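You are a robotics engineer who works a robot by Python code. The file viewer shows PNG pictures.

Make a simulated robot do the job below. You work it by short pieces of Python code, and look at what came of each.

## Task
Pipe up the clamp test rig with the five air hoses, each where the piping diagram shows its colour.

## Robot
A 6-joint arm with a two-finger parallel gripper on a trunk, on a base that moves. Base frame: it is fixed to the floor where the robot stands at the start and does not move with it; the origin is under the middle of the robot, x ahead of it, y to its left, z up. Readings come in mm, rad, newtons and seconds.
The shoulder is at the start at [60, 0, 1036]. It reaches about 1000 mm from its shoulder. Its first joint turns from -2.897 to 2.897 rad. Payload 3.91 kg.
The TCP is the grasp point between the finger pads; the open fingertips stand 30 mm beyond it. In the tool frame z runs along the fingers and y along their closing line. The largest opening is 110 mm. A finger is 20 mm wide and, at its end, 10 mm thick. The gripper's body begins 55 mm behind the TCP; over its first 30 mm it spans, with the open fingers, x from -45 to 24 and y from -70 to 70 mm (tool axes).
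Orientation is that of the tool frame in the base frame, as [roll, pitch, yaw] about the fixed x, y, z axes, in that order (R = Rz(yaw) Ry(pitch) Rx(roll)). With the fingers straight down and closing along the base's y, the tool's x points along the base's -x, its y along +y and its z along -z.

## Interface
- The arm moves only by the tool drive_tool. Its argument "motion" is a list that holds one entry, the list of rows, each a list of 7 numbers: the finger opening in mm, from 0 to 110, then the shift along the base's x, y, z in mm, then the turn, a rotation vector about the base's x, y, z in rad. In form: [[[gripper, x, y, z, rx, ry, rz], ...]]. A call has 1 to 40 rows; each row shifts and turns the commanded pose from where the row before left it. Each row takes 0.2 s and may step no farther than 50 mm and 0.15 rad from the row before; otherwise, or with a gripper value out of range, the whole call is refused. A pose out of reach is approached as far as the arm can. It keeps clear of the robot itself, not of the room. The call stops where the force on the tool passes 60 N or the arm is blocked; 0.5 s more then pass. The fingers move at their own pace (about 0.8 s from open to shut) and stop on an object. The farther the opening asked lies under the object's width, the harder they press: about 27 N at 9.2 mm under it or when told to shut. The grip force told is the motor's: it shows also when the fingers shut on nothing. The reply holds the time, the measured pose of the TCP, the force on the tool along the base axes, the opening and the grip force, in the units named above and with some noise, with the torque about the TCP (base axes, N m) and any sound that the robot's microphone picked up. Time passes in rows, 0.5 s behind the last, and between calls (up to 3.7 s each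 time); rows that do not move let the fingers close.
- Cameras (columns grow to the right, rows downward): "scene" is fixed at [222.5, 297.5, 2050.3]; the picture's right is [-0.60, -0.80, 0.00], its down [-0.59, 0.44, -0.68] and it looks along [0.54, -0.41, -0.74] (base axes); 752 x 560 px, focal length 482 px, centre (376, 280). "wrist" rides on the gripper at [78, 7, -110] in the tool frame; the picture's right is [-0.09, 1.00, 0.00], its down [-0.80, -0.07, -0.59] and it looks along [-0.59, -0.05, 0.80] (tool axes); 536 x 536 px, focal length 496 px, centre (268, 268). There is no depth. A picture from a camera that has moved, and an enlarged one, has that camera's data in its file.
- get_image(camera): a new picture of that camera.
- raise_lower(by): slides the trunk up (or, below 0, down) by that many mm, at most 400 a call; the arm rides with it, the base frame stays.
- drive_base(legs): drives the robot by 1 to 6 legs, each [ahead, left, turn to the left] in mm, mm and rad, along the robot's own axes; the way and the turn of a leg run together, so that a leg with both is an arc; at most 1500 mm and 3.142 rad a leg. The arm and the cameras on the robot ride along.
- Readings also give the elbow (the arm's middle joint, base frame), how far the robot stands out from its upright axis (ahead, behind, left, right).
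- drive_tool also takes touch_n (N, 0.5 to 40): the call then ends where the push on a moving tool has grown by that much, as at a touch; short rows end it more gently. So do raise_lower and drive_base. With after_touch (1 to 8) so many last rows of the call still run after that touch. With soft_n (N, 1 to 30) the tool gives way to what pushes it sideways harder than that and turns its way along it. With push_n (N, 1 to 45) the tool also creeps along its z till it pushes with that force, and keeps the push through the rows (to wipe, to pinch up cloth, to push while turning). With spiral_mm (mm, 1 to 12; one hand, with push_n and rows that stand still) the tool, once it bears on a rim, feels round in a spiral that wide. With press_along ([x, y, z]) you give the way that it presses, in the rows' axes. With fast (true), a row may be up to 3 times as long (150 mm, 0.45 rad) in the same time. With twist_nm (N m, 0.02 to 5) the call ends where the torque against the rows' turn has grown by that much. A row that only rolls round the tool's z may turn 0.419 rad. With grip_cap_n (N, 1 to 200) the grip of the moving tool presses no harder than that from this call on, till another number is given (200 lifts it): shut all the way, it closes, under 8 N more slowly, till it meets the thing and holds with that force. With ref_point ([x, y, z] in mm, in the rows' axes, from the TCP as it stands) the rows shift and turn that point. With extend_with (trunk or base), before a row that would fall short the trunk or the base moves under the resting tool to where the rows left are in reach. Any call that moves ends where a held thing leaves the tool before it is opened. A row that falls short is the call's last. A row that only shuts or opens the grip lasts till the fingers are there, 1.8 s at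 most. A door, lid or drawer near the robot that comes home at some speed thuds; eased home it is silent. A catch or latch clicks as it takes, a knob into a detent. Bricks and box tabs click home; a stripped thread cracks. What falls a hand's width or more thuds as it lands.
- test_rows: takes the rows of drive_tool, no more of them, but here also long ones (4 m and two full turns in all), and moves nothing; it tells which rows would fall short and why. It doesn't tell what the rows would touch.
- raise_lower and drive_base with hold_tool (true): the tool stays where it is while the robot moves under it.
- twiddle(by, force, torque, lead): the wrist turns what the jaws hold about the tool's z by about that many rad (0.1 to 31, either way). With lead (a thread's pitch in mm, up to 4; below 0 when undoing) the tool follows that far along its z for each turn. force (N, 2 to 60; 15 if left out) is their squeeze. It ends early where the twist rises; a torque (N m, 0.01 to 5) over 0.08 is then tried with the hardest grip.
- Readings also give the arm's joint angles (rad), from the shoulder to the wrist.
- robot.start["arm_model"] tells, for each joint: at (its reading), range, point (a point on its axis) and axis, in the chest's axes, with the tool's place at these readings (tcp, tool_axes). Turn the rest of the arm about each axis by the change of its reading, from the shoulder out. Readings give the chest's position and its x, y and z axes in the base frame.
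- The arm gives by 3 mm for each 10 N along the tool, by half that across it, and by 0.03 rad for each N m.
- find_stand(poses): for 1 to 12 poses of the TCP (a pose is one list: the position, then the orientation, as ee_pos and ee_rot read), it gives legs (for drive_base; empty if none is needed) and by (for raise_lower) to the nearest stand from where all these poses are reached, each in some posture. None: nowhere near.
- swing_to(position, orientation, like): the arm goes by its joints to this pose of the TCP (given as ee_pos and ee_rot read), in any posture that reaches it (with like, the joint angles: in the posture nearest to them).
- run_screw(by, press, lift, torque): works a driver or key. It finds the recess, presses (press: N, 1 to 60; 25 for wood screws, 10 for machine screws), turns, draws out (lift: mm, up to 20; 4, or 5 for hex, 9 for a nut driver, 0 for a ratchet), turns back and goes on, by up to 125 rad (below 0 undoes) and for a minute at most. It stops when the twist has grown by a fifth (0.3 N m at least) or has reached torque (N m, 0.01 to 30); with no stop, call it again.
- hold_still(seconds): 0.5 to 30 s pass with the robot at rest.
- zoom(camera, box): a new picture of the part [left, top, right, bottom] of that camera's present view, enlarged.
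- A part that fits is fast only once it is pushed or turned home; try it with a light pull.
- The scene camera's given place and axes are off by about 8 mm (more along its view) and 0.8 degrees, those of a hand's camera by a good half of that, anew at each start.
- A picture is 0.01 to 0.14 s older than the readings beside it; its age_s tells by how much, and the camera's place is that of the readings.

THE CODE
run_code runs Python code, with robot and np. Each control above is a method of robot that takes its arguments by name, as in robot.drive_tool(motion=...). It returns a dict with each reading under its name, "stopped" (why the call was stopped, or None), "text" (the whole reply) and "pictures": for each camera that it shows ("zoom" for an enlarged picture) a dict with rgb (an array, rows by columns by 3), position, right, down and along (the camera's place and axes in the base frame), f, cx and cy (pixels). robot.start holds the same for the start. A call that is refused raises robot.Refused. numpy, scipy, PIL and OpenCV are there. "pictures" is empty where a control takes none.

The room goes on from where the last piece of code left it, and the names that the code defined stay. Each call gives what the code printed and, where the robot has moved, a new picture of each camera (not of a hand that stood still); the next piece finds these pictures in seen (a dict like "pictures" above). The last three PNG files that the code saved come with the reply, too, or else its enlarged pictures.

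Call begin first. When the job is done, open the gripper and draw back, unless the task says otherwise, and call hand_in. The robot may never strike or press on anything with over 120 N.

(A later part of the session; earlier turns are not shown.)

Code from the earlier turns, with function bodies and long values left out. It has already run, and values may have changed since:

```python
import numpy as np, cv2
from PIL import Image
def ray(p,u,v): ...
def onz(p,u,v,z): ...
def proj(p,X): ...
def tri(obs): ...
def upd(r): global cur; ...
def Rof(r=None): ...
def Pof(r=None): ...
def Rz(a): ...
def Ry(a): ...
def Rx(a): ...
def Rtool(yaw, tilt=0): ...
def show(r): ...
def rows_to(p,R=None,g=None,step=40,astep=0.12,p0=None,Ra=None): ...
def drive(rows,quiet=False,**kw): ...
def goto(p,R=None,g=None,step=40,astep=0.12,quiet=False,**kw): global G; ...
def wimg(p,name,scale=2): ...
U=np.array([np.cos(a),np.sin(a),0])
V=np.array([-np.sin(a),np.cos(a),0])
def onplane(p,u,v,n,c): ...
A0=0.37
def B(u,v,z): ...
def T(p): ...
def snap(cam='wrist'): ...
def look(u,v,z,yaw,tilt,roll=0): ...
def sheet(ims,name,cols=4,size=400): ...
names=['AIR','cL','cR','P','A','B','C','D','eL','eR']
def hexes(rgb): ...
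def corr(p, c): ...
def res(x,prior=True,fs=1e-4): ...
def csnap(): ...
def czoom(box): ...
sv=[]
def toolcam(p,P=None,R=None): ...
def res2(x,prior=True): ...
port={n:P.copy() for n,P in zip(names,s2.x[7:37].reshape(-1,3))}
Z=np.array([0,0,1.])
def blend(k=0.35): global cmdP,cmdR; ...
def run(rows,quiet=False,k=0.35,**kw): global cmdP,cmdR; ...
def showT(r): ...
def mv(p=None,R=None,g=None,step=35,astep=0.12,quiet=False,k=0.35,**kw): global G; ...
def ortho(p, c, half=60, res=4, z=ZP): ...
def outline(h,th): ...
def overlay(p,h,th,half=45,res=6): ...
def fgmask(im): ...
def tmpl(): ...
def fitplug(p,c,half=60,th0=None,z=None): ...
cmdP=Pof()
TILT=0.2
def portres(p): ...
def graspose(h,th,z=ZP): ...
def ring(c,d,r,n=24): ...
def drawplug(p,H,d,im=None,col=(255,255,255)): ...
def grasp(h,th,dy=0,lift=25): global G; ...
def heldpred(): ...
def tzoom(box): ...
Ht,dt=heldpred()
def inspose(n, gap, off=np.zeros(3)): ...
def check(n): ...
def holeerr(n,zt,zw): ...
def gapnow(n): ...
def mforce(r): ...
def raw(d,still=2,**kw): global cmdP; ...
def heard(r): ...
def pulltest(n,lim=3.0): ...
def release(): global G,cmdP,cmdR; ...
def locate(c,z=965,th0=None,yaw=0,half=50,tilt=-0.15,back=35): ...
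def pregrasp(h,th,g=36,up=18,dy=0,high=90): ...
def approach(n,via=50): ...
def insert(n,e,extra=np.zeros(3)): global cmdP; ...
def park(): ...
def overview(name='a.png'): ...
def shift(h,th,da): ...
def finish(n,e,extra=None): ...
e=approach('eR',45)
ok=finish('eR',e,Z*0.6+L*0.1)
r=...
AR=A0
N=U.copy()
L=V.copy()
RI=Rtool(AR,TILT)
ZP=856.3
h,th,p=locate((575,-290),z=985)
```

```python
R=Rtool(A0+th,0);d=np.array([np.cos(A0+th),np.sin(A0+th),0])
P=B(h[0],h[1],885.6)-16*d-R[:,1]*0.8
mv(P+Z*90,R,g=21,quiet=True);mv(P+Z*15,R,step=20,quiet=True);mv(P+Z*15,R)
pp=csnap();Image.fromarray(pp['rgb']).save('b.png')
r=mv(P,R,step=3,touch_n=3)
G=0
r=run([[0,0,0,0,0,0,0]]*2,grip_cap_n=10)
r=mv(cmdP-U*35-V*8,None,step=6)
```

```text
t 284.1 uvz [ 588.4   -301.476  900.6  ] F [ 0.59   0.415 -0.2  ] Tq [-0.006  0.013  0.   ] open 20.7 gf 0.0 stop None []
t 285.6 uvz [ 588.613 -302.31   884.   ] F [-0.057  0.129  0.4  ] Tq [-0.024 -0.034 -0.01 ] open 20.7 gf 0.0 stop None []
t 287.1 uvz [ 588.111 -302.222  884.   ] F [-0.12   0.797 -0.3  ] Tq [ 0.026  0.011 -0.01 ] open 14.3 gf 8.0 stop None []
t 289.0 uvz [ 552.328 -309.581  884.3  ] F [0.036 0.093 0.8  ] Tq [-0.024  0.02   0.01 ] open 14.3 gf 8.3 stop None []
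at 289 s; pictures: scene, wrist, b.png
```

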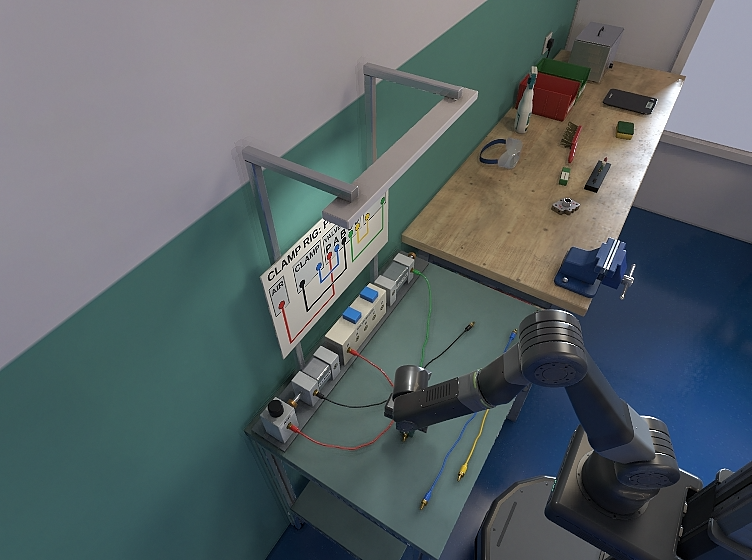

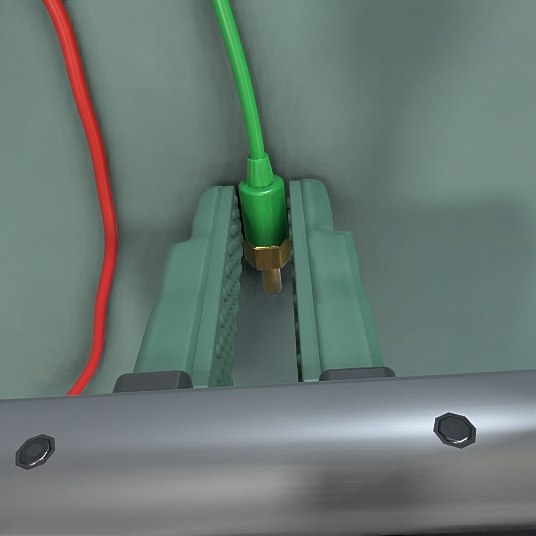

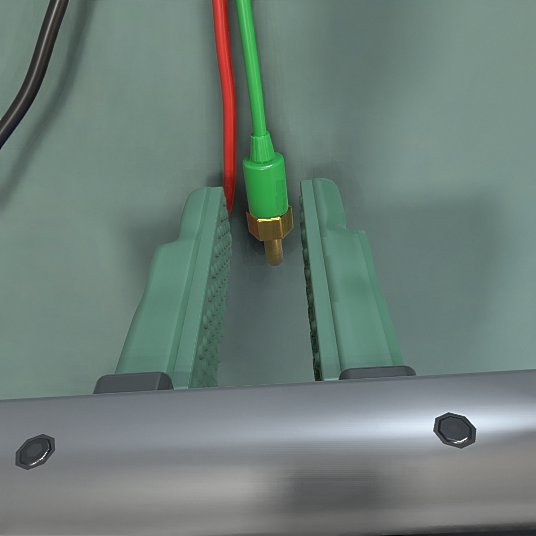

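```python
G=28
run([[G,0,0,0,0,0,0]]*2,grip_cap_n=200)
mv(cmdP+Z*80,None,step=20,quiet=True)
h,th,p=locate((550,-293),z=975)
Image.fromarray(overlay(p,h,th)).save('b.png')
mv(B(h[0],h[1]-20,975),None,g=32,quiet=True)
z=pregrasp(h,th,g=32)
```

```text
t 290.0 uvz [ 552.199 -309.638  884.6  ] F [ 0.244 -0.202  0.9  ] Tq [-0.03   0.033  0.02 ] open 28.2 gf 0.1 stop None []
plug [ 549.583 -297.993] th 1.931 score 0.903 px [281.447  97.883]
t 300.9 uvz [ 558.784 -319.485  899.8  ] F [-0.58  0.44  0.5 ] Tq [-0.013 -0.006  0.01 ] open 31.8 gf 0.1 stop None []
at 301 s; pictures: scene, wrist, b.png, a.png
```

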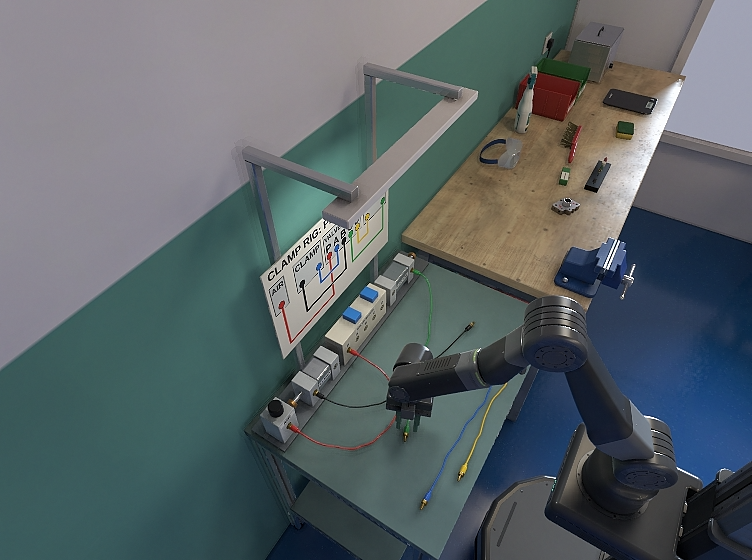

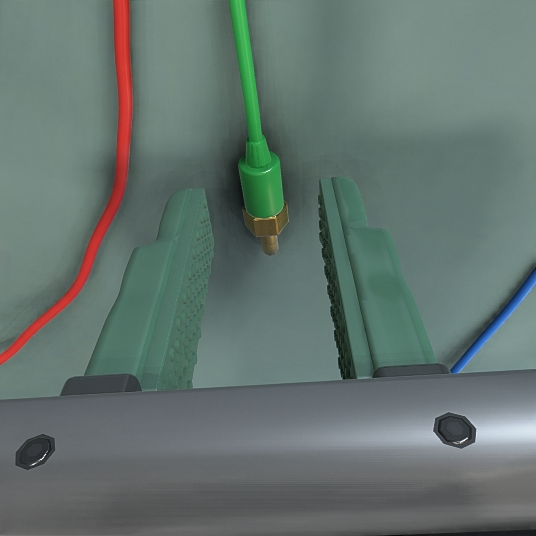

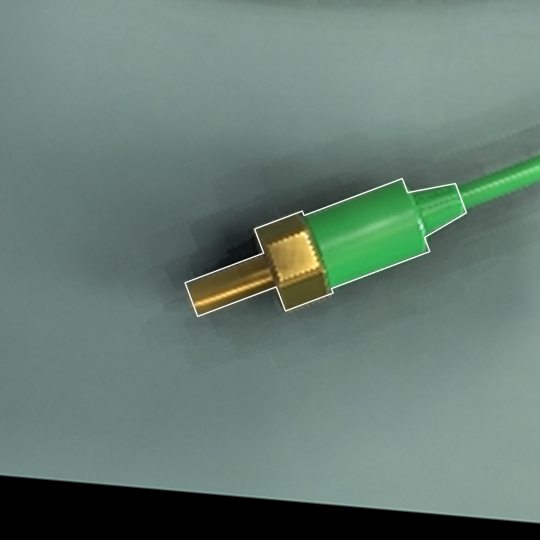

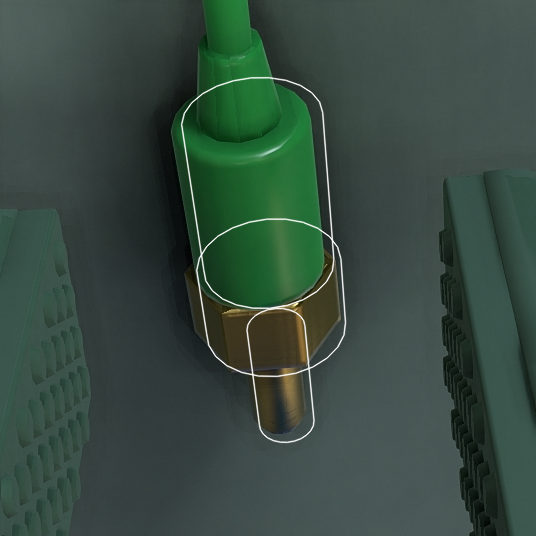

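```python
r=grasp(shift(h,th,-0.3),th,-0.9)
zt0,zw=tzoom([195,170,335,310]);Image.fromarray(drawplug(zt0,Ht,dt)).save('b.png')
mv(B(560,-350,945),Rtool(A0+1.6,TILT),step=15,astep=0.1)
mv(B(580,-460,945),Rtool(A0+0.8,TILT),step=15,astep=0.1)
mv(B(660,-540,940),RI,step=15,astep=0.1)
e=approach('C',45)
```

```text
t 303.4 uvz [ 559.001 -318.926  880.7  ] F [-0.011  1.077 -0.3  ] Tq [ 0.035  0.008 -0.03 ] open 31.8 gf 0.2 stop stopped in row 6: the force on the tool changed by as much as was asked; the commanded pose now lies on the row's line, as far along as the tool got []
touch z - planned -1.7817310238722257
t 304.6 uvz [ 559.058 -319.055  881.1  ] F [ 0.637 -0.569 -1.4  ] Tq [0.   0.   0.02] open 11.6 gf 27.1 stop None []
t 305.6 uvz [ 557.95  -319.698  908.1  ] F [ 0.719  0.472 -0.6  ] Tq [-0.021  0.029  0.   ] open 11.6 gf 27.7 stop None []
t 306.9 uvz [ 558.314 -350.837  945.2  ] F [ 0.601 -0.662 -0.3  ] Tq [ 0.009 -0.004 -0.01 ] open 11.6 gf 26.9 stop None []
t 309.7 uvz [ 578.729 -459.149  945.3  ] F [-0.502  0.088  0.5  ] Tq [0.045 0.004 0.03 ] open 11.6 gf 27.1 stop None []
t 311.8 uvz [ 658.737 -541.022  938.5  ] F [-0.099  0.575  0.4  ] Tq [ 0.008 -0.035  0.01 ] open 11.6 gf 27.0 stop None []
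t 314.4 uvz [ 751.409 -546.826  937.3  ] F [ 0.108  0.28  -0.2  ] Tq [0.013 0.006 0.   ] open 11.6 gf 27.4 stop None []
hole px [267.311 370.432] area 3336 gap 12.6 err L,Z -0.25 -0.04
at 314 s; pictures: scene, wrist, b.png, a.png
```

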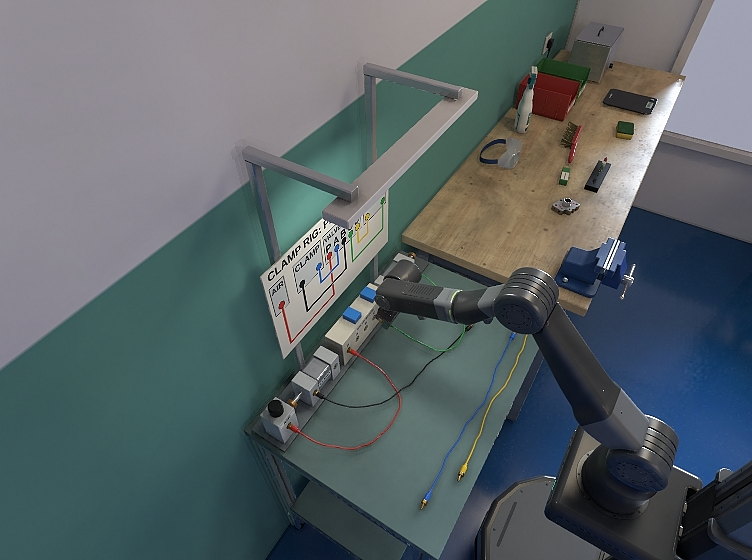

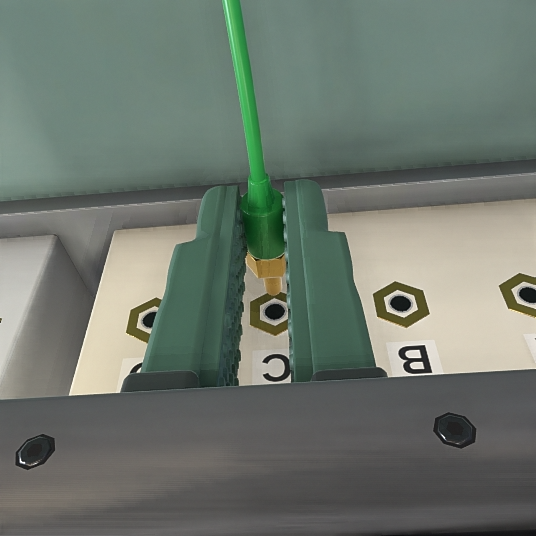

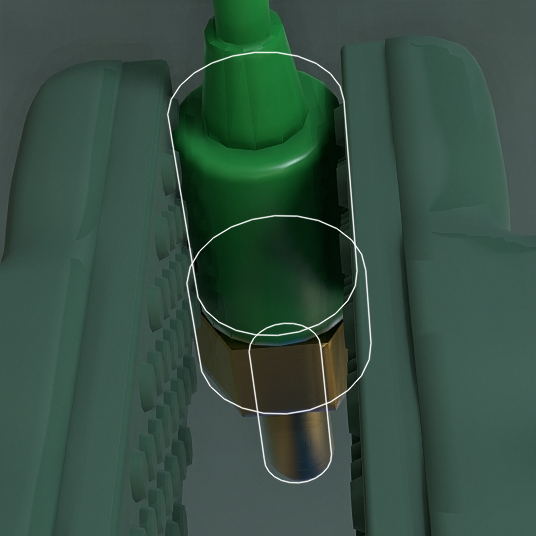

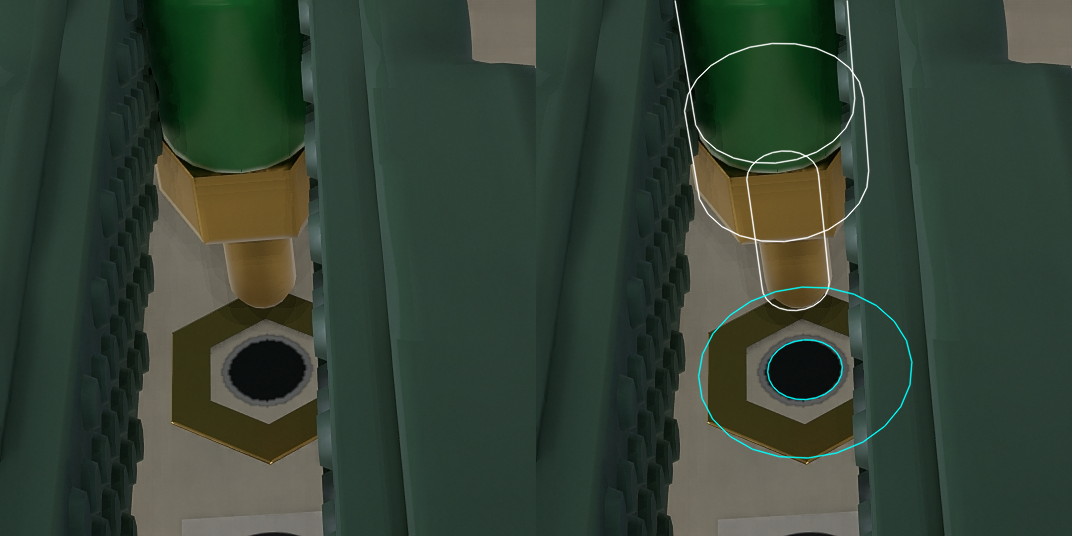

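```python
ok=finish('C',e,Z*0.5)
if ok:
    mv(B(640,-560,1020),None,quiet=True)
    Image.open('a.png').save('c.png')
    h,th,p=locate((555,-710),z=985)
```

```text
start F [ 0.192 -0.225 -0.1  ] gap 2.6
  F [-0.6  0.4  0. ] gap 1.3 []
  F [ 0.5  0.1 -0.4] gap -0.4 []
  F [-0.8  0.4 -1.9] gap -3.7 []
  F [-2.9 -0.1 -2.7] gap -2.0 []
  F [-4.9  0.1 -2.2] gap -5.3 []
  F [-3.8  0.4 -1.9] gap -8.0 []
  F [-7.3  0.4 -1.1] gap -7.8 []
  F [-9.2  0.5 -0.7] gap -8.4 []
  F [-13.    0.9   2.1] gap -10.7 []
  F [-10.2   1.    0.3] gap -13.8 ['heard: snap']
  F [-11.4   1.3   0.8] gap -14.6 []
  F [-17.2   1.8   0.8] gap -14.8 []
  pull F [-10.925   0.676  -0.05 ] gap -14.6 []
  pull F [-3.905  0.303 -1.22 ] gap -14.4 []
  pull F [ 2.567 -0.019 -0.93 ] gap -14.3 []
  pull F [ 4.572 -0.518 -1.93 ] gap -14.3 []
  relaxed [ 2.144 -0.306 -2.43 ] -14.3 HOLDS
t 332.4 uvz [ 722.045 -546.485  992.6  ] F [-0.44 -0.58  0.8 ] Tq [-0.022 -0.002  0.02 ] open 26.7 gf 0.1 stop None []
plug [ 554.468 -716.777] th -1.775 score 0.775 px [282.281  94.023]
at 336 s; pictures: scene, wrist, c.png, a.png
```

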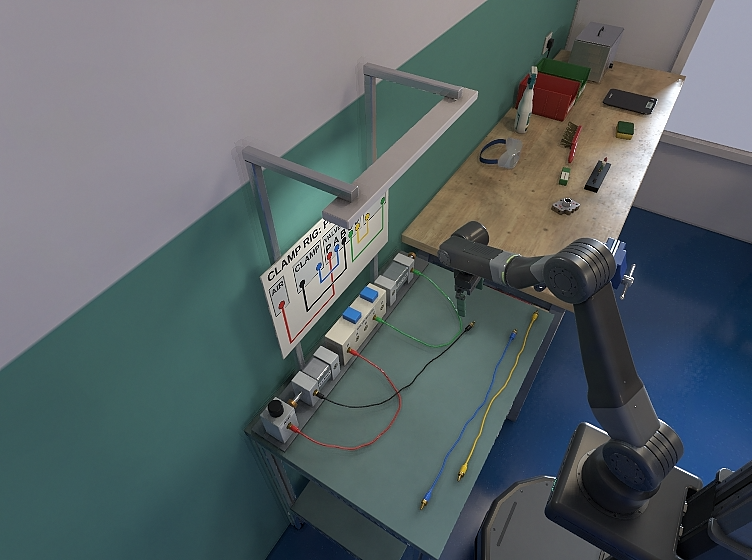

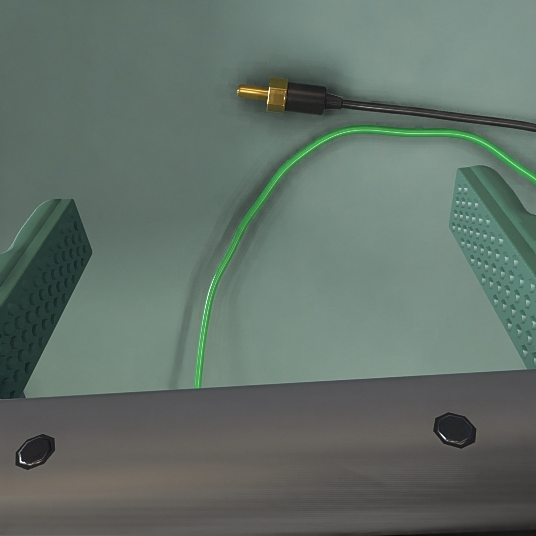

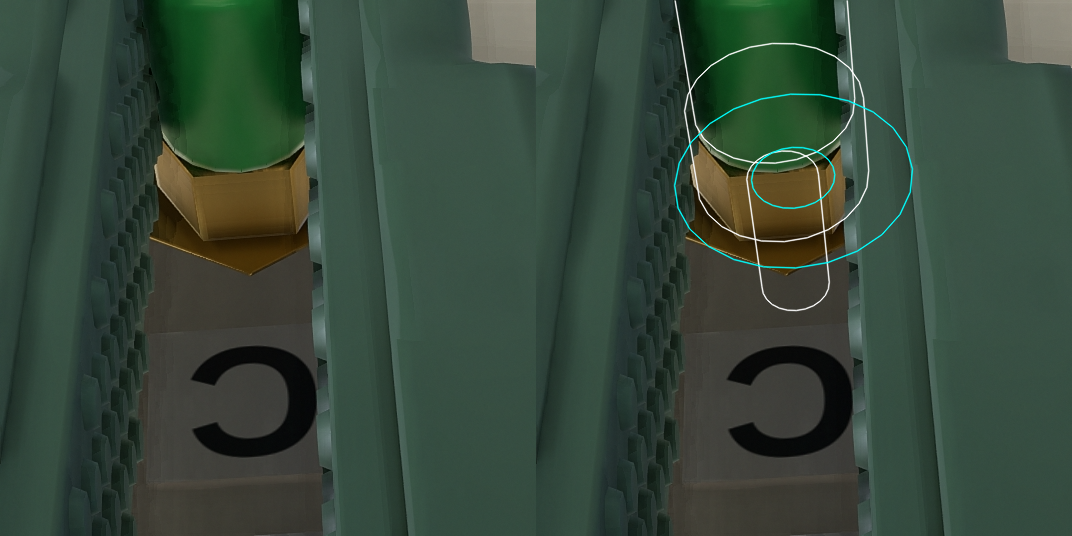

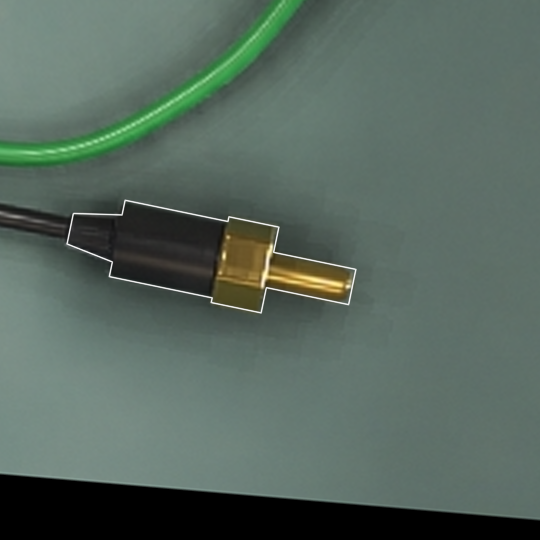

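```python
def slide(h,th,duv):
    global G
    R=Rtool(A0+th,0);d=np.array([np.cos(A0+th),np.sin(A0+th),0])
    P=B(h[0],h[1],885.6)-18*d-R[:,1]*0.6
    mv(B(h[0],h[1],975)-18*d,None,g=21,quiet=True)
    mv(P+Z*90,R,g=21,quiet=True);mv(P+Z*15,R,step=20,quiet=True);mv(P+Z*15,R,quiet=True)
    r=mv(P,R,step=3,touch_n=3)
    G=0
    r=run([[0,0,0,0,0,0,0]]*2,grip_cap_n=10)
    r=mv(cmdP+U*duv[0]+V*duv[1],None,step=6)
    G=26
    run([[G,0,0,0,0,0,0]]*2,grip_cap_n=200,quiet=True)
    mv(cmdP+Z*85,None,step=20,quiet=True)
slide(h,th,(-28,8))
h,th,p=locate((526,-708),z=975)
Image.fromarray(overlay(p,h,th)).save('b.png')
mv(B(h[0],h[1]+20,975),None,g=32,quiet=True)
z=pregrasp(h,th,g=32)
```

```text
t 343.8 uvz [ 557.129 -699.289  885.3  ] F [ 0.15  -0.166  0.6  ] Tq [ 0.006 -0.013  0.01 ] open 21.1 gf 0.2 stop None []
t 345.5 uvz [ 556.87  -699.403  885.7  ] F [-0.42   1.128  2.7  ] Tq [-0.011 -0.028  0.   ] open 14.1 gf 8.1 stop None []
t 347.3 uvz [ 530.093 -690.734  884.8  ] F [-0.103 -0.818  0.6  ] Tq [0.02  0.024 0.   ] open 14.1 gf 8.0 stop None []
plug [ 483.454 -668.616] th 1.541 score 0.252 px [276.433  98.014]
t 359.0 uvz [ 482.664 -690.786  899.5  ] F [-0.461 -0.358  0.2  ] Tq [ 0.052  0.023 -0.03 ] open 32.2 gf 0.1 stop None []
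at 359 s; pictures: scene, wrist, b.png, a.png
```

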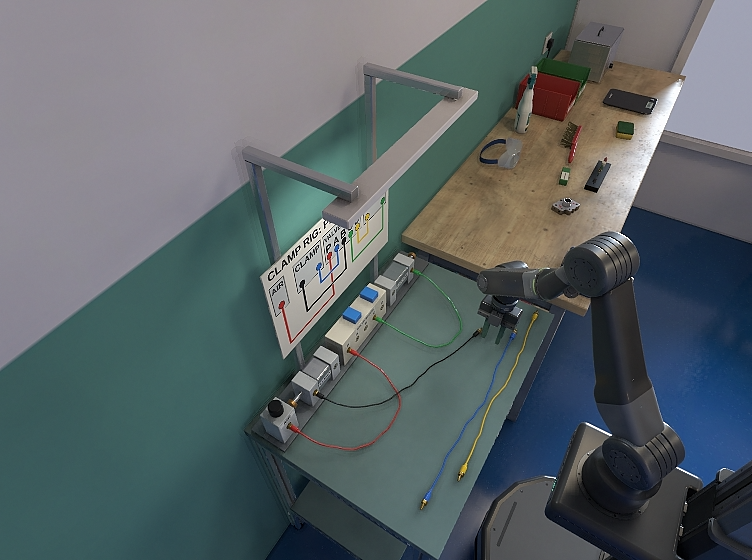

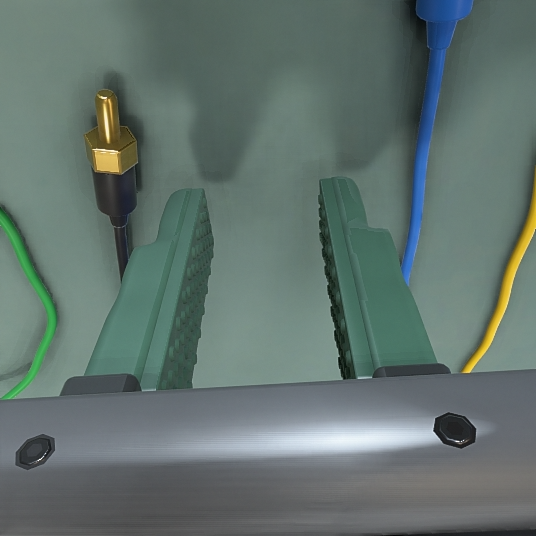

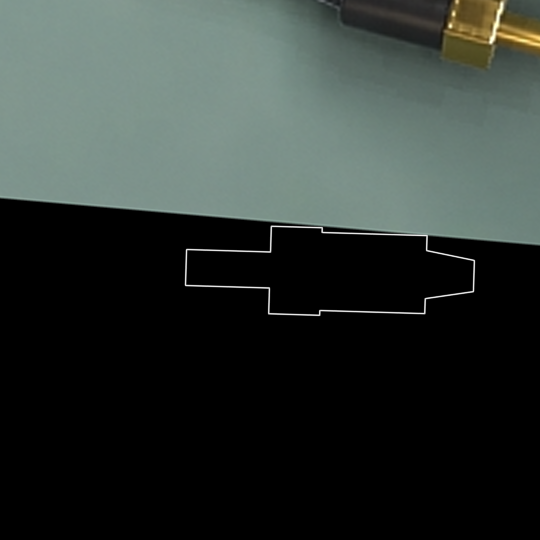

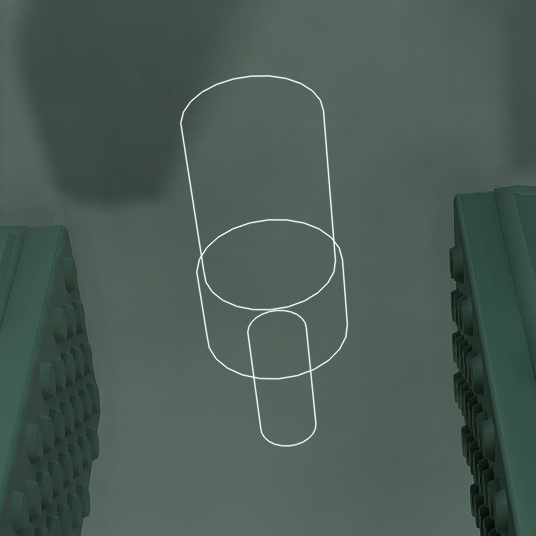

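```python
def ortho(p,c,half=60,res=4,z=None):
    z=ZP if z is None else z
    n=int(2*half*res);ii=(np.arange(n)+0.5)/res-half
    uu,vv=np.meshgrid(c[0]-ii,c[1]-ii,indexing='ij')
    X=uu[...,None]*U+vv[...,None]*V+z*Z-p['position']
    a=X@p['along'];mx=p['cx']+p['f']*(X@p['right'])/a-0.5;my=p['cy']+p['f']*(X@p['down'])/a-0.5
    return cv2.remap(p['rgb'],mx.astype(np.float32),my.astype(np.float32),cv2.INTER_CUBIC,borderMode=cv2.BORDER_REPLICATE)
mv(cmdP+Z*85,None,step=25,quiet=True)
h,th,p=locate((526,-708),z=975,th0=-1.8)
Image.fromarray(overlay(p,h,th)).save('b.png')
if np.linalg.norm(h-[526,-708])<12:
    mv(B(h[0],h[1]+20,975),None,g=32,quiet=True)
    z=pregrasp(h,th,g=32)
```

```text
plug [ 524.899 -705.967] th -1.834 score 0.765 px [277.594  98.201]
t 369.7 uvz [ 530.029 -682.879  899.7  ] F [0.74  0.249 0.2  ] Tq [-0.022 -0.002 -0.03 ] open 32.1 gf 0.0 stop None []
at 370 s; pictures: scene, wrist, b.png, a.png
```

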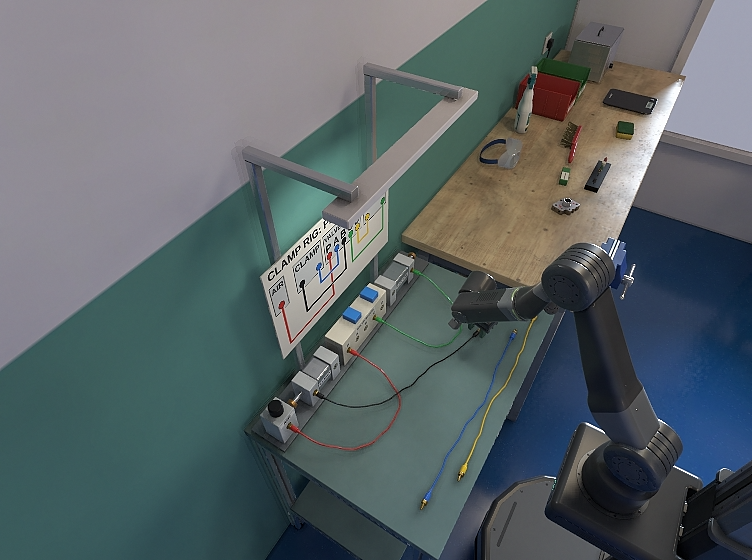

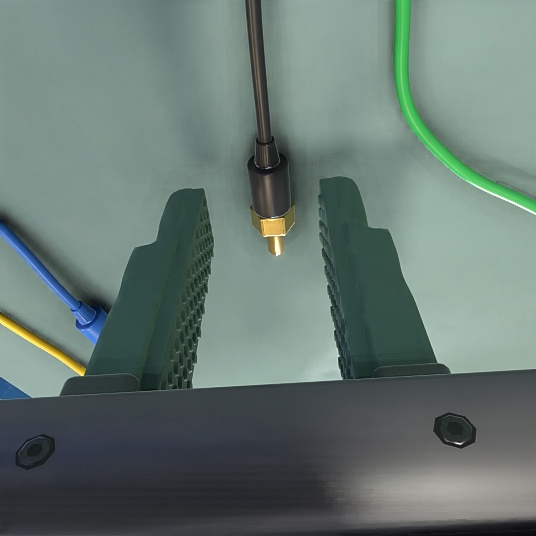

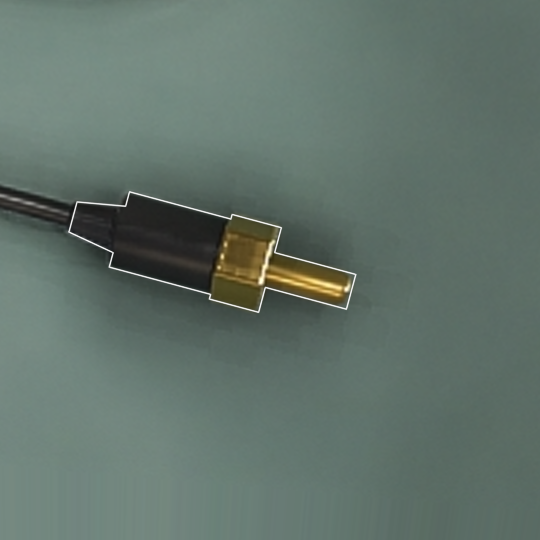

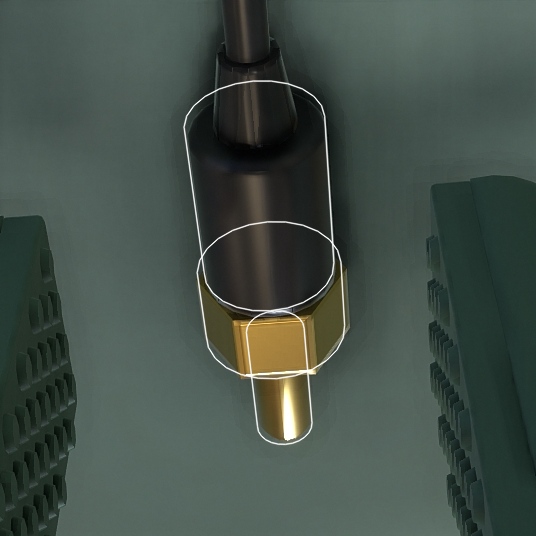

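```python
r=grasp(shift(h,th,0.3),th,0.3)
zt0,zw=tzoom([195,170,335,310]);Image.fromarray(drawplug(zt0,Ht,dt)).save('b.png')
mv(B(540,-620,945),Rtool(A0-1.2,TILT),step=15,astep=0.1)
mv(B(600,-525,945),Rtool(A0-0.35,TILT),step=15,astep=0.1)
mv(B(680,-501,940),RI,step=15,astep=0.1)
e=approach('B',45)
```

```text
t 372.0 uvz [ 531.981 -683.1    882.1  ] F [-0.295 -0.207  0.3  ] Tq [0.02  0.024 0.02 ] open 32.1 gf 0.0 stop stopped in row 6: the force on the tool changed by as much as was asked; the commanded pose now lies on the row's line, as far along as the tool got []
touch z - planned -0.38173102387224844
t 373.5 uvz [ 531.226 -683.665  882.4  ] F [-0.067 -0.725  0.2  ] Tq [-0.006  0.013  0.   ] open 11.8 gf 27.0 stop None []
t 374.6 uvz [ 531.112 -683.406  906.7  ] F [ 0.445  0.042 -0.4  ] Tq [ 0.009 -0.004  0.03 ] open 11.8 gf 27.3 stop None []
t 376.4 uvz [ 542.116 -620.745  944.8  ] F [ 0.015  0.316 -0.2  ] Tq [-0.004 -0.009  0.   ] open 11.8 gf 27.2 stop None []
t 378.8 uvz [ 600.922 -524.711  945.7  ] F [ 0.658 -0.792 -0.2  ] Tq [ 0.041 -0.005  0.   ] open 11.8 gf 27.4 stop None []
t 380.5 uvz [ 678.817 -500.865  940.5  ] F [-0.12   0.797 -1.1  ] Tq [-0.015  0.017  0.   ] open 11.8 gf 26.9 stop None []
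t 383.2 uvz [ 751.115 -501.127  938.   ] F [ 0.466 -0.181 -0.2  ] Tq [0.035 0.008 0.01 ] open 11.8 gf 27.4 stop None []
hole px [273.662 374.544] area 3331 gap 12.8 err L,Z 0.34 0.36
at 383 s; pictures: scene, wrist, b.png, a.png
```

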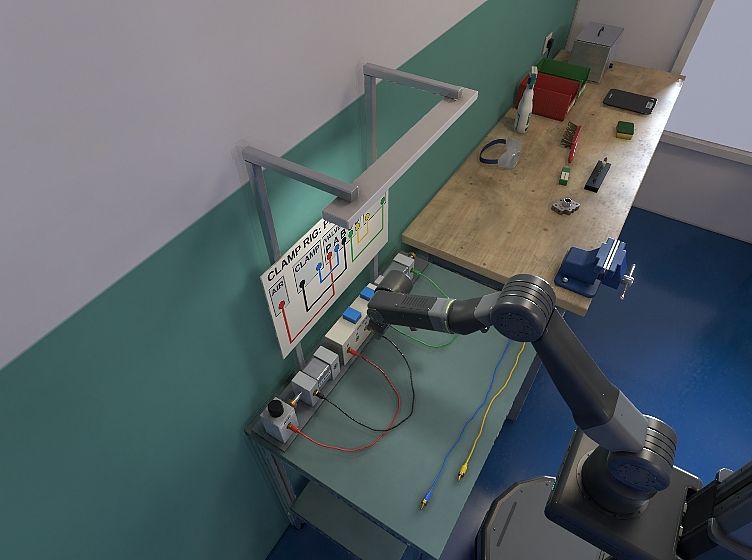

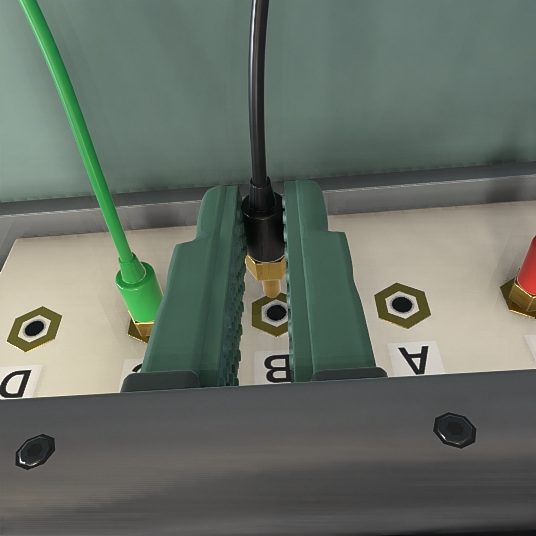

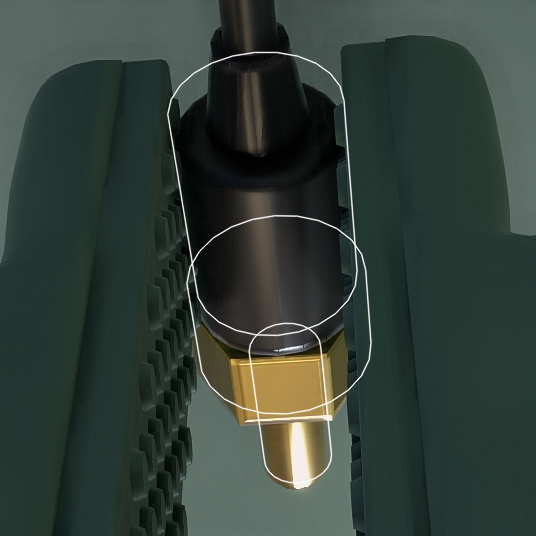

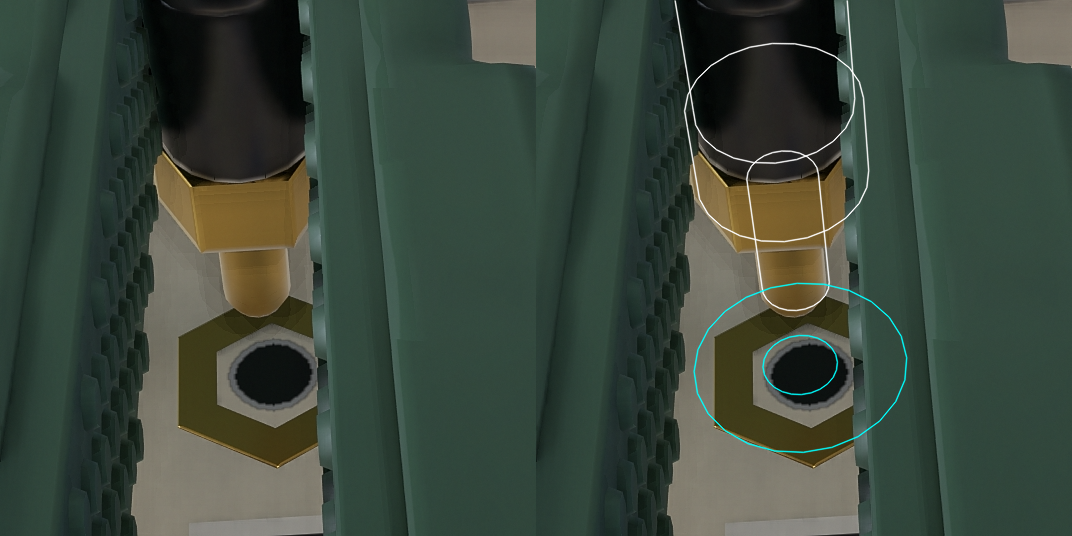

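```python
ok=finish('B',e,Z*-0.1+L*0.3)
if ok:
    mv(B(620,-480,1020),None,quiet=True)
    Image.open('a.png').save('c.png')
    print(T(onz(sv[3],414,170,ZP)),T(onz(sv[3],214,101,ZP)),T(onz(sv[4],280,178,ZP)),T(onz(sv[4],83,139,ZP)))
    h,th,p=locate(T(onz(sv[3],414,170,ZP))[:2],z=975)
```

```text
start F [ 0.017 -0.039  0.11 ] gap 3.7
  F [ 0.3 -0.2 -0.1] gap 1.0 []
  F [ 0.1 -0.2 -0.6] gap -0.1 []
  F [-1.2  0.1 -0.2] gap -1.6 []
  F [-3.1 -0.5  0.3] gap -3.1 []
  F [-2.6 -1.1  0.8] gap -6.7 []
  F [-4.9 -0.   0.7] gap -7.0 []
  F [-7.6 -0.5  1. ] gap -7.7 []
  F [-10.6   0.4   2. ] gap -7.9 []
  F [-12.6   0.7   1. ] gap -8.4 []
  F [-10.3   0.4   0.8] gap -12.0 ['heard: snap']
  F [-11.9  -0.    1.4] gap -11.9 []
  F [-17.    0.6   1.5] gap -12.0 []
  pull F [-11.472   1.285   1.   ] gap -11.9 []
  pull F [-5.1    1.785  0.24 ] gap -11.8 []
  pull F [ 3.637  0.445 -1.01 ] gap -11.4 []
  relaxed [ 0.22   1.341 -0.5  ] -11.5 HOLDS
t 401.5 uvz [ 722.421 -502.654  992.7  ] F [ 0.177 -0.927  0.4  ] Tq [-0.041  0.005  0.01 ] open 26.7 gf 0.0 stop None []
[ 432.419 -173.635  856.3  ] [ 386.783 -280.687  856.3  ] [ 430.589 -754.655  856.3  ] [ 400.25  -862.045  856.3  ]
plug [ 431.794 -177.66 ] th 1.571 score 0.897 px [279.479  97.412]
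at 406 s; pictures: scene, wrist, c.png, a.png
```

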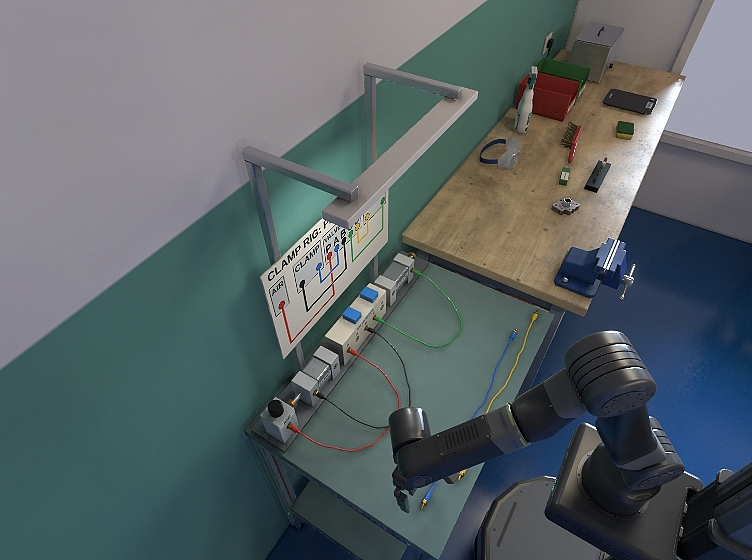

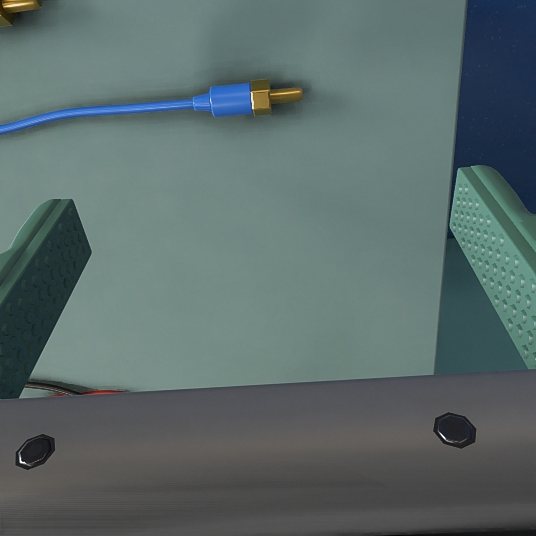

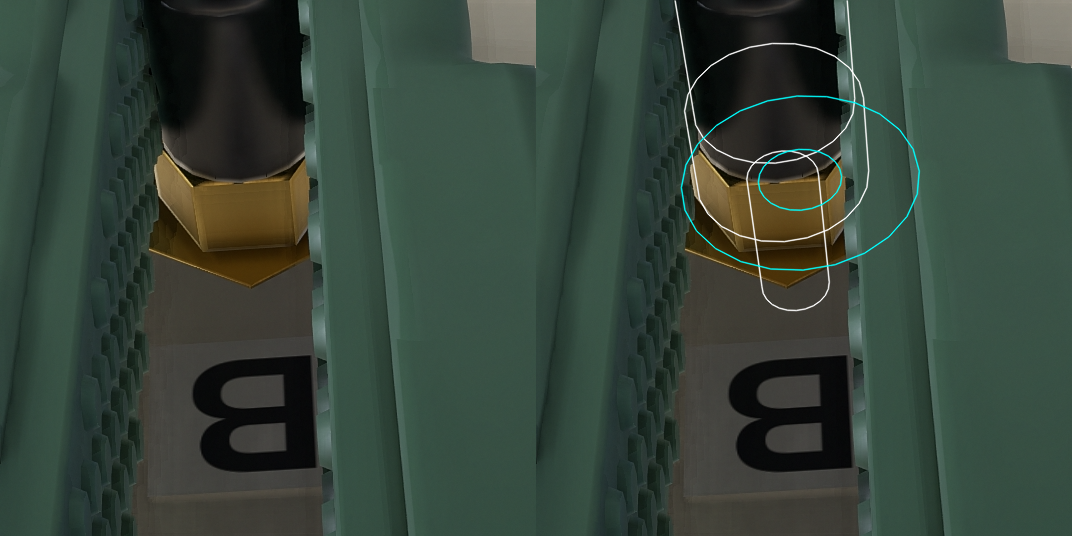

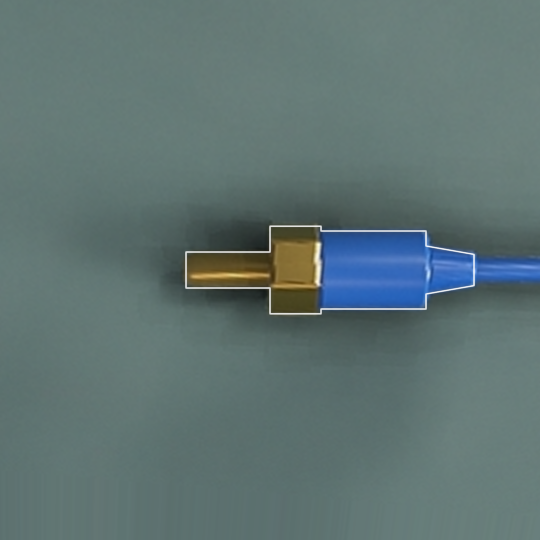

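```python
mv(B(h[0],h[1]-20,975),None,g=32,quiet=True)
z=pregrasp(h,th,g=32)
```

```text
t 411.1 uvz [ 431.702 -200.799  899.6  ] F [ 0.43  -0.274 -0.3  ] Tq [-0.022 -0.002  0.   ] open 31.7 gf 0.2 stop None []
at 411 s; pictures: scene, wrist, a.png
```

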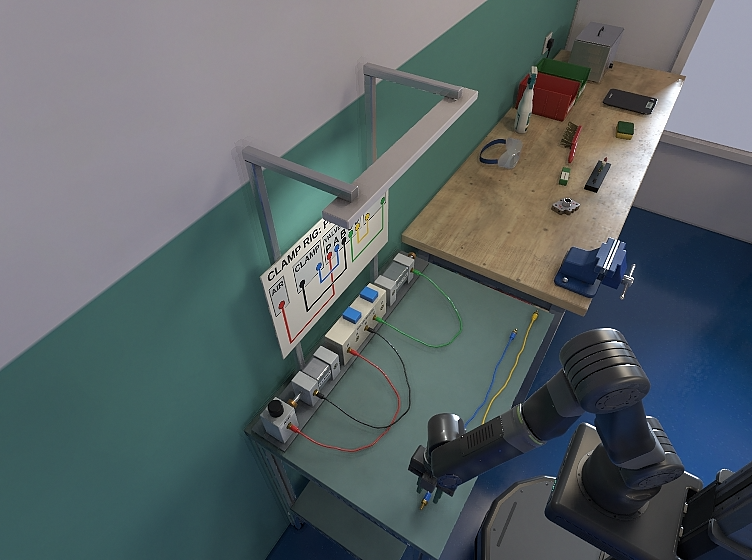

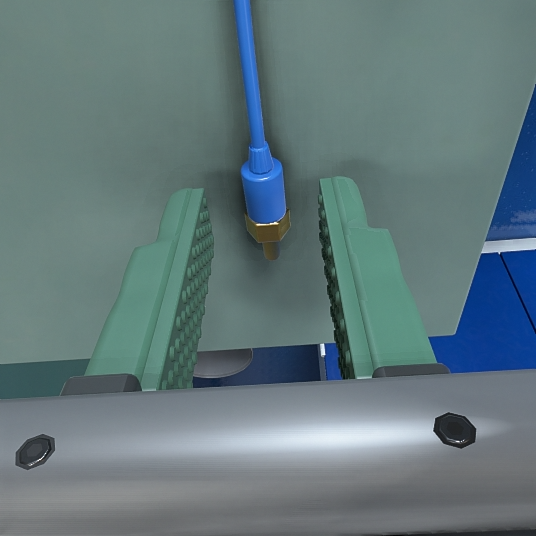

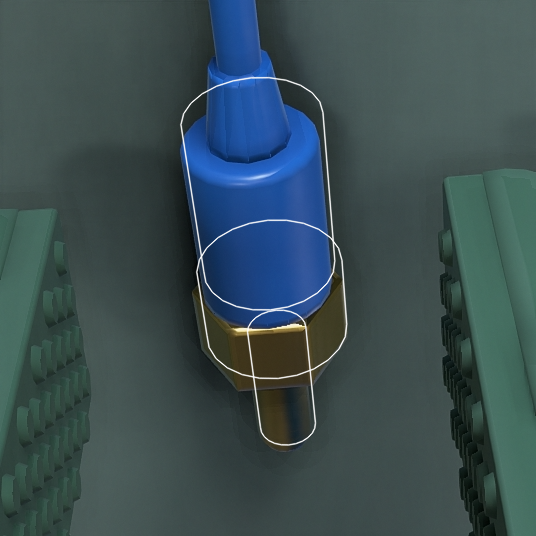

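```python
r=grasp(shift(h,th,1.8),th,-0.3)
zt0,zw=tzoom([195,170,335,310]);Image.fromarray(drawplug(zt0,Ht,dt)).save('b.png')
mv(B(460,-220,950),Rtool(A0+1.3,TILT),step=15,astep=0.1)
mv(B(560,-290,955),Rtool(A0+0.7,TILT),step=15,astep=0.1)
mv(B(670,-345,945),RI,step=15,astep=0.1)
e=approach('cR',45)
```

```text
t 413.4 uvz [ 431.394 -197.998  882.4  ] F [-1.321  0.19   0.3  ] Tq [ 0.019 -0.007  0.   ] open 31.7 gf 0.0 stop stopped in row 5: the force on the tool changed by as much as was asked; the commanded pose now lies on the row's line, as far along as the tool got []
touch z - planned -0.08173102387229392
t 414.9 uvz [ 431.602 -198.293  882.9  ] F [ 0.731 -0.605 -0.8  ] Tq [ 0.    0.   -0.02] open 13.4 gf 26.9 stop None []
t 416.0 uvz [ 433.269 -197.867  907.   ] F [-0.316  0.015 -0.4  ] Tq [-0.007 -0.019  0.02 ] open 13.4 gf 26.7 stop None []
t 417.6 uvz [ 459.955 -220.874  951.9  ] F [ 0.74   0.249 -0.9  ] Tq [-0.014  0.048 -0.03 ] open 13.4 gf 27.4 stop None []
t 420.4 uvz [ 560.948 -290.4    954.3  ] F [-0.746  0.289  0.4  ] Tq [0.002 0.032 0.   ] open 13.4 gf 26.8 stop None []
t 422.8 uvz [ 669.736 -345.358  945.   ] F [ 0.084 -0.891 -0.3  ] Tq [-0.008  0.035  0.02 ] open 13.4 gf 26.9 stop None []
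t 425.3 uvz [ 750.916 -347.885  936.7  ] F [-0.529  0.849 -0.4  ] Tq [-0.045 -0.004  0.   ] open 13.4 gf 27.5 stop None []
hole px [272.831 374.959] area 3332 gap 12.8 err L,Z 0.25 0.35
at 425 s; pictures: scene, wrist, b.png, a.png
```

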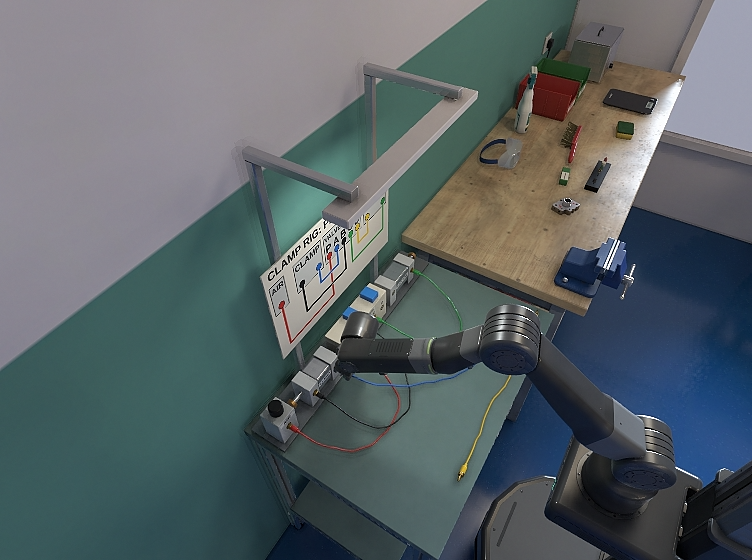

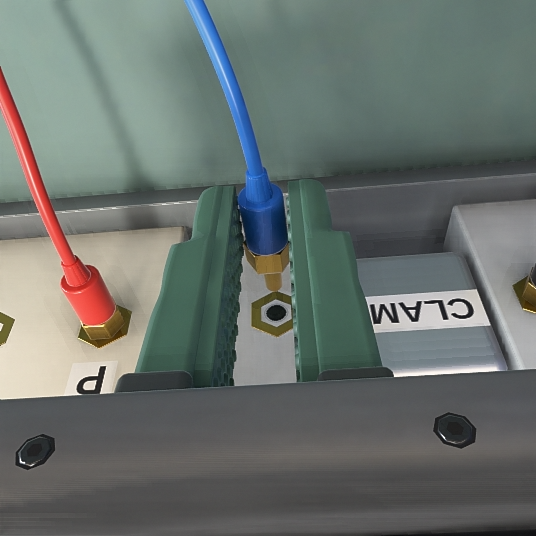

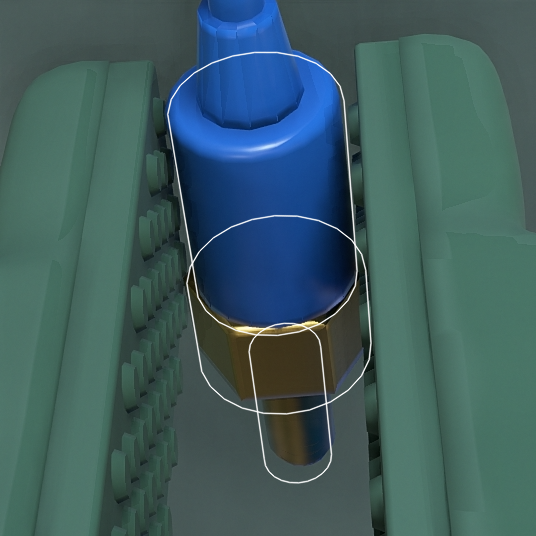

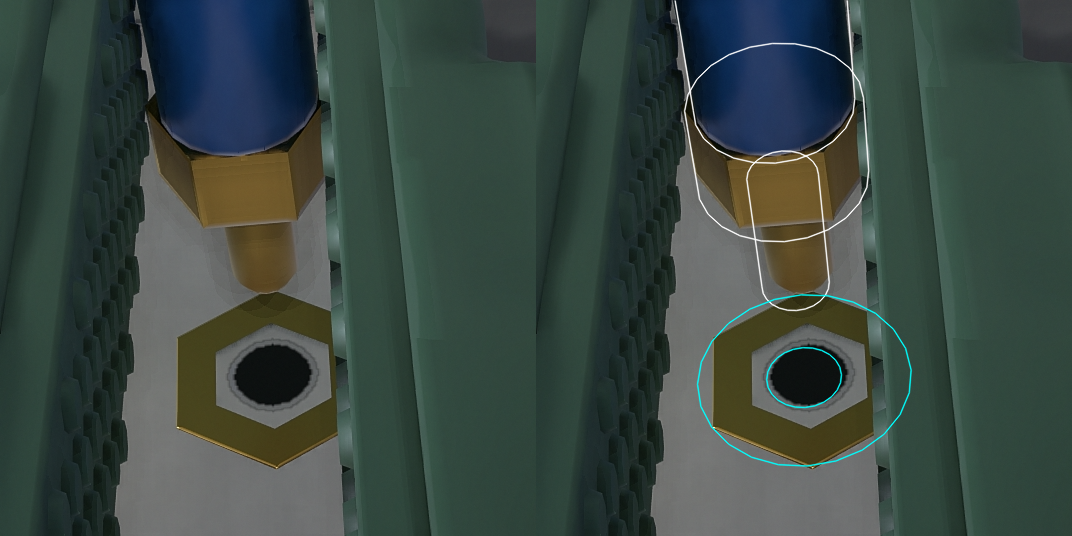

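```python
Ht0=Ht.copy();Ht=Ht0-2*dt
ok=finish('cR',e,Z*0.4-L*0.1)
if ok:
    Ht=Ht0.copy()
    mv(B(620,-400,1030),None,quiet=True)
    Image.open('a.png').save('c.png')
    mv(B(440,-680,1060),Rtool(A0,-0.1),g=110,quiet=True);p=csnap()
```

```text
start F [ 0.191 -0.696 -0.04 ] gap 2.4
  F [ 0.1  0.4 -0.3] gap 1.1 []
  F [-0.6  0.9  0.1] gap -0.9 []
  F [-1.3 -0.1  1.1] gap -2.0 []
  F [-3.5  0.3  0.4] gap -4.1 []
  F [-4.9 -0.2 -0. ] gap -4.6 []
  F [-5.3 -0.5  1.8] gap -8.4 []
  F [-7.7 -0.8  1.9] gap -7.8 []
  F [-11.7  -0.1   2.3] gap -9.8 []
  F [-12.9  -0.4   1.6] gap -10.2 []
  F [-10.4   0.6   0.3] gap -12.5 []
  F [-11.4  -1.   -0.2] gap -14.4 ['heard: snap']
  F [-16.3  -0.3   1.8] gap -14.5 []
  F [-19.2  -0.5   2.2] gap -14.6 []
  pull F [-13.482  -1.271   0.95 ] gap -14.5 []
  pull F [-4.496 -0.476  0.99 ] gap -14.2 []
  pull F [-1.198 -0.157 -0.14 ] gap -14.1 []
  pull F [ 3.657 -0.443  0.03 ] gap -14.0 []
  relaxed [ 0.381 -0.427 -2.26 ] -14.1 HOLDS
t 443.6 uvz [ 722.753 -346.937  992.6  ] F [-0.611 -0.192 -0.8  ] Tq [0.013 0.006 0.01 ] open 25.6 gf 0.1 stop None []
at 448 s; pictures: scene, wrist, a.png, c.png
```

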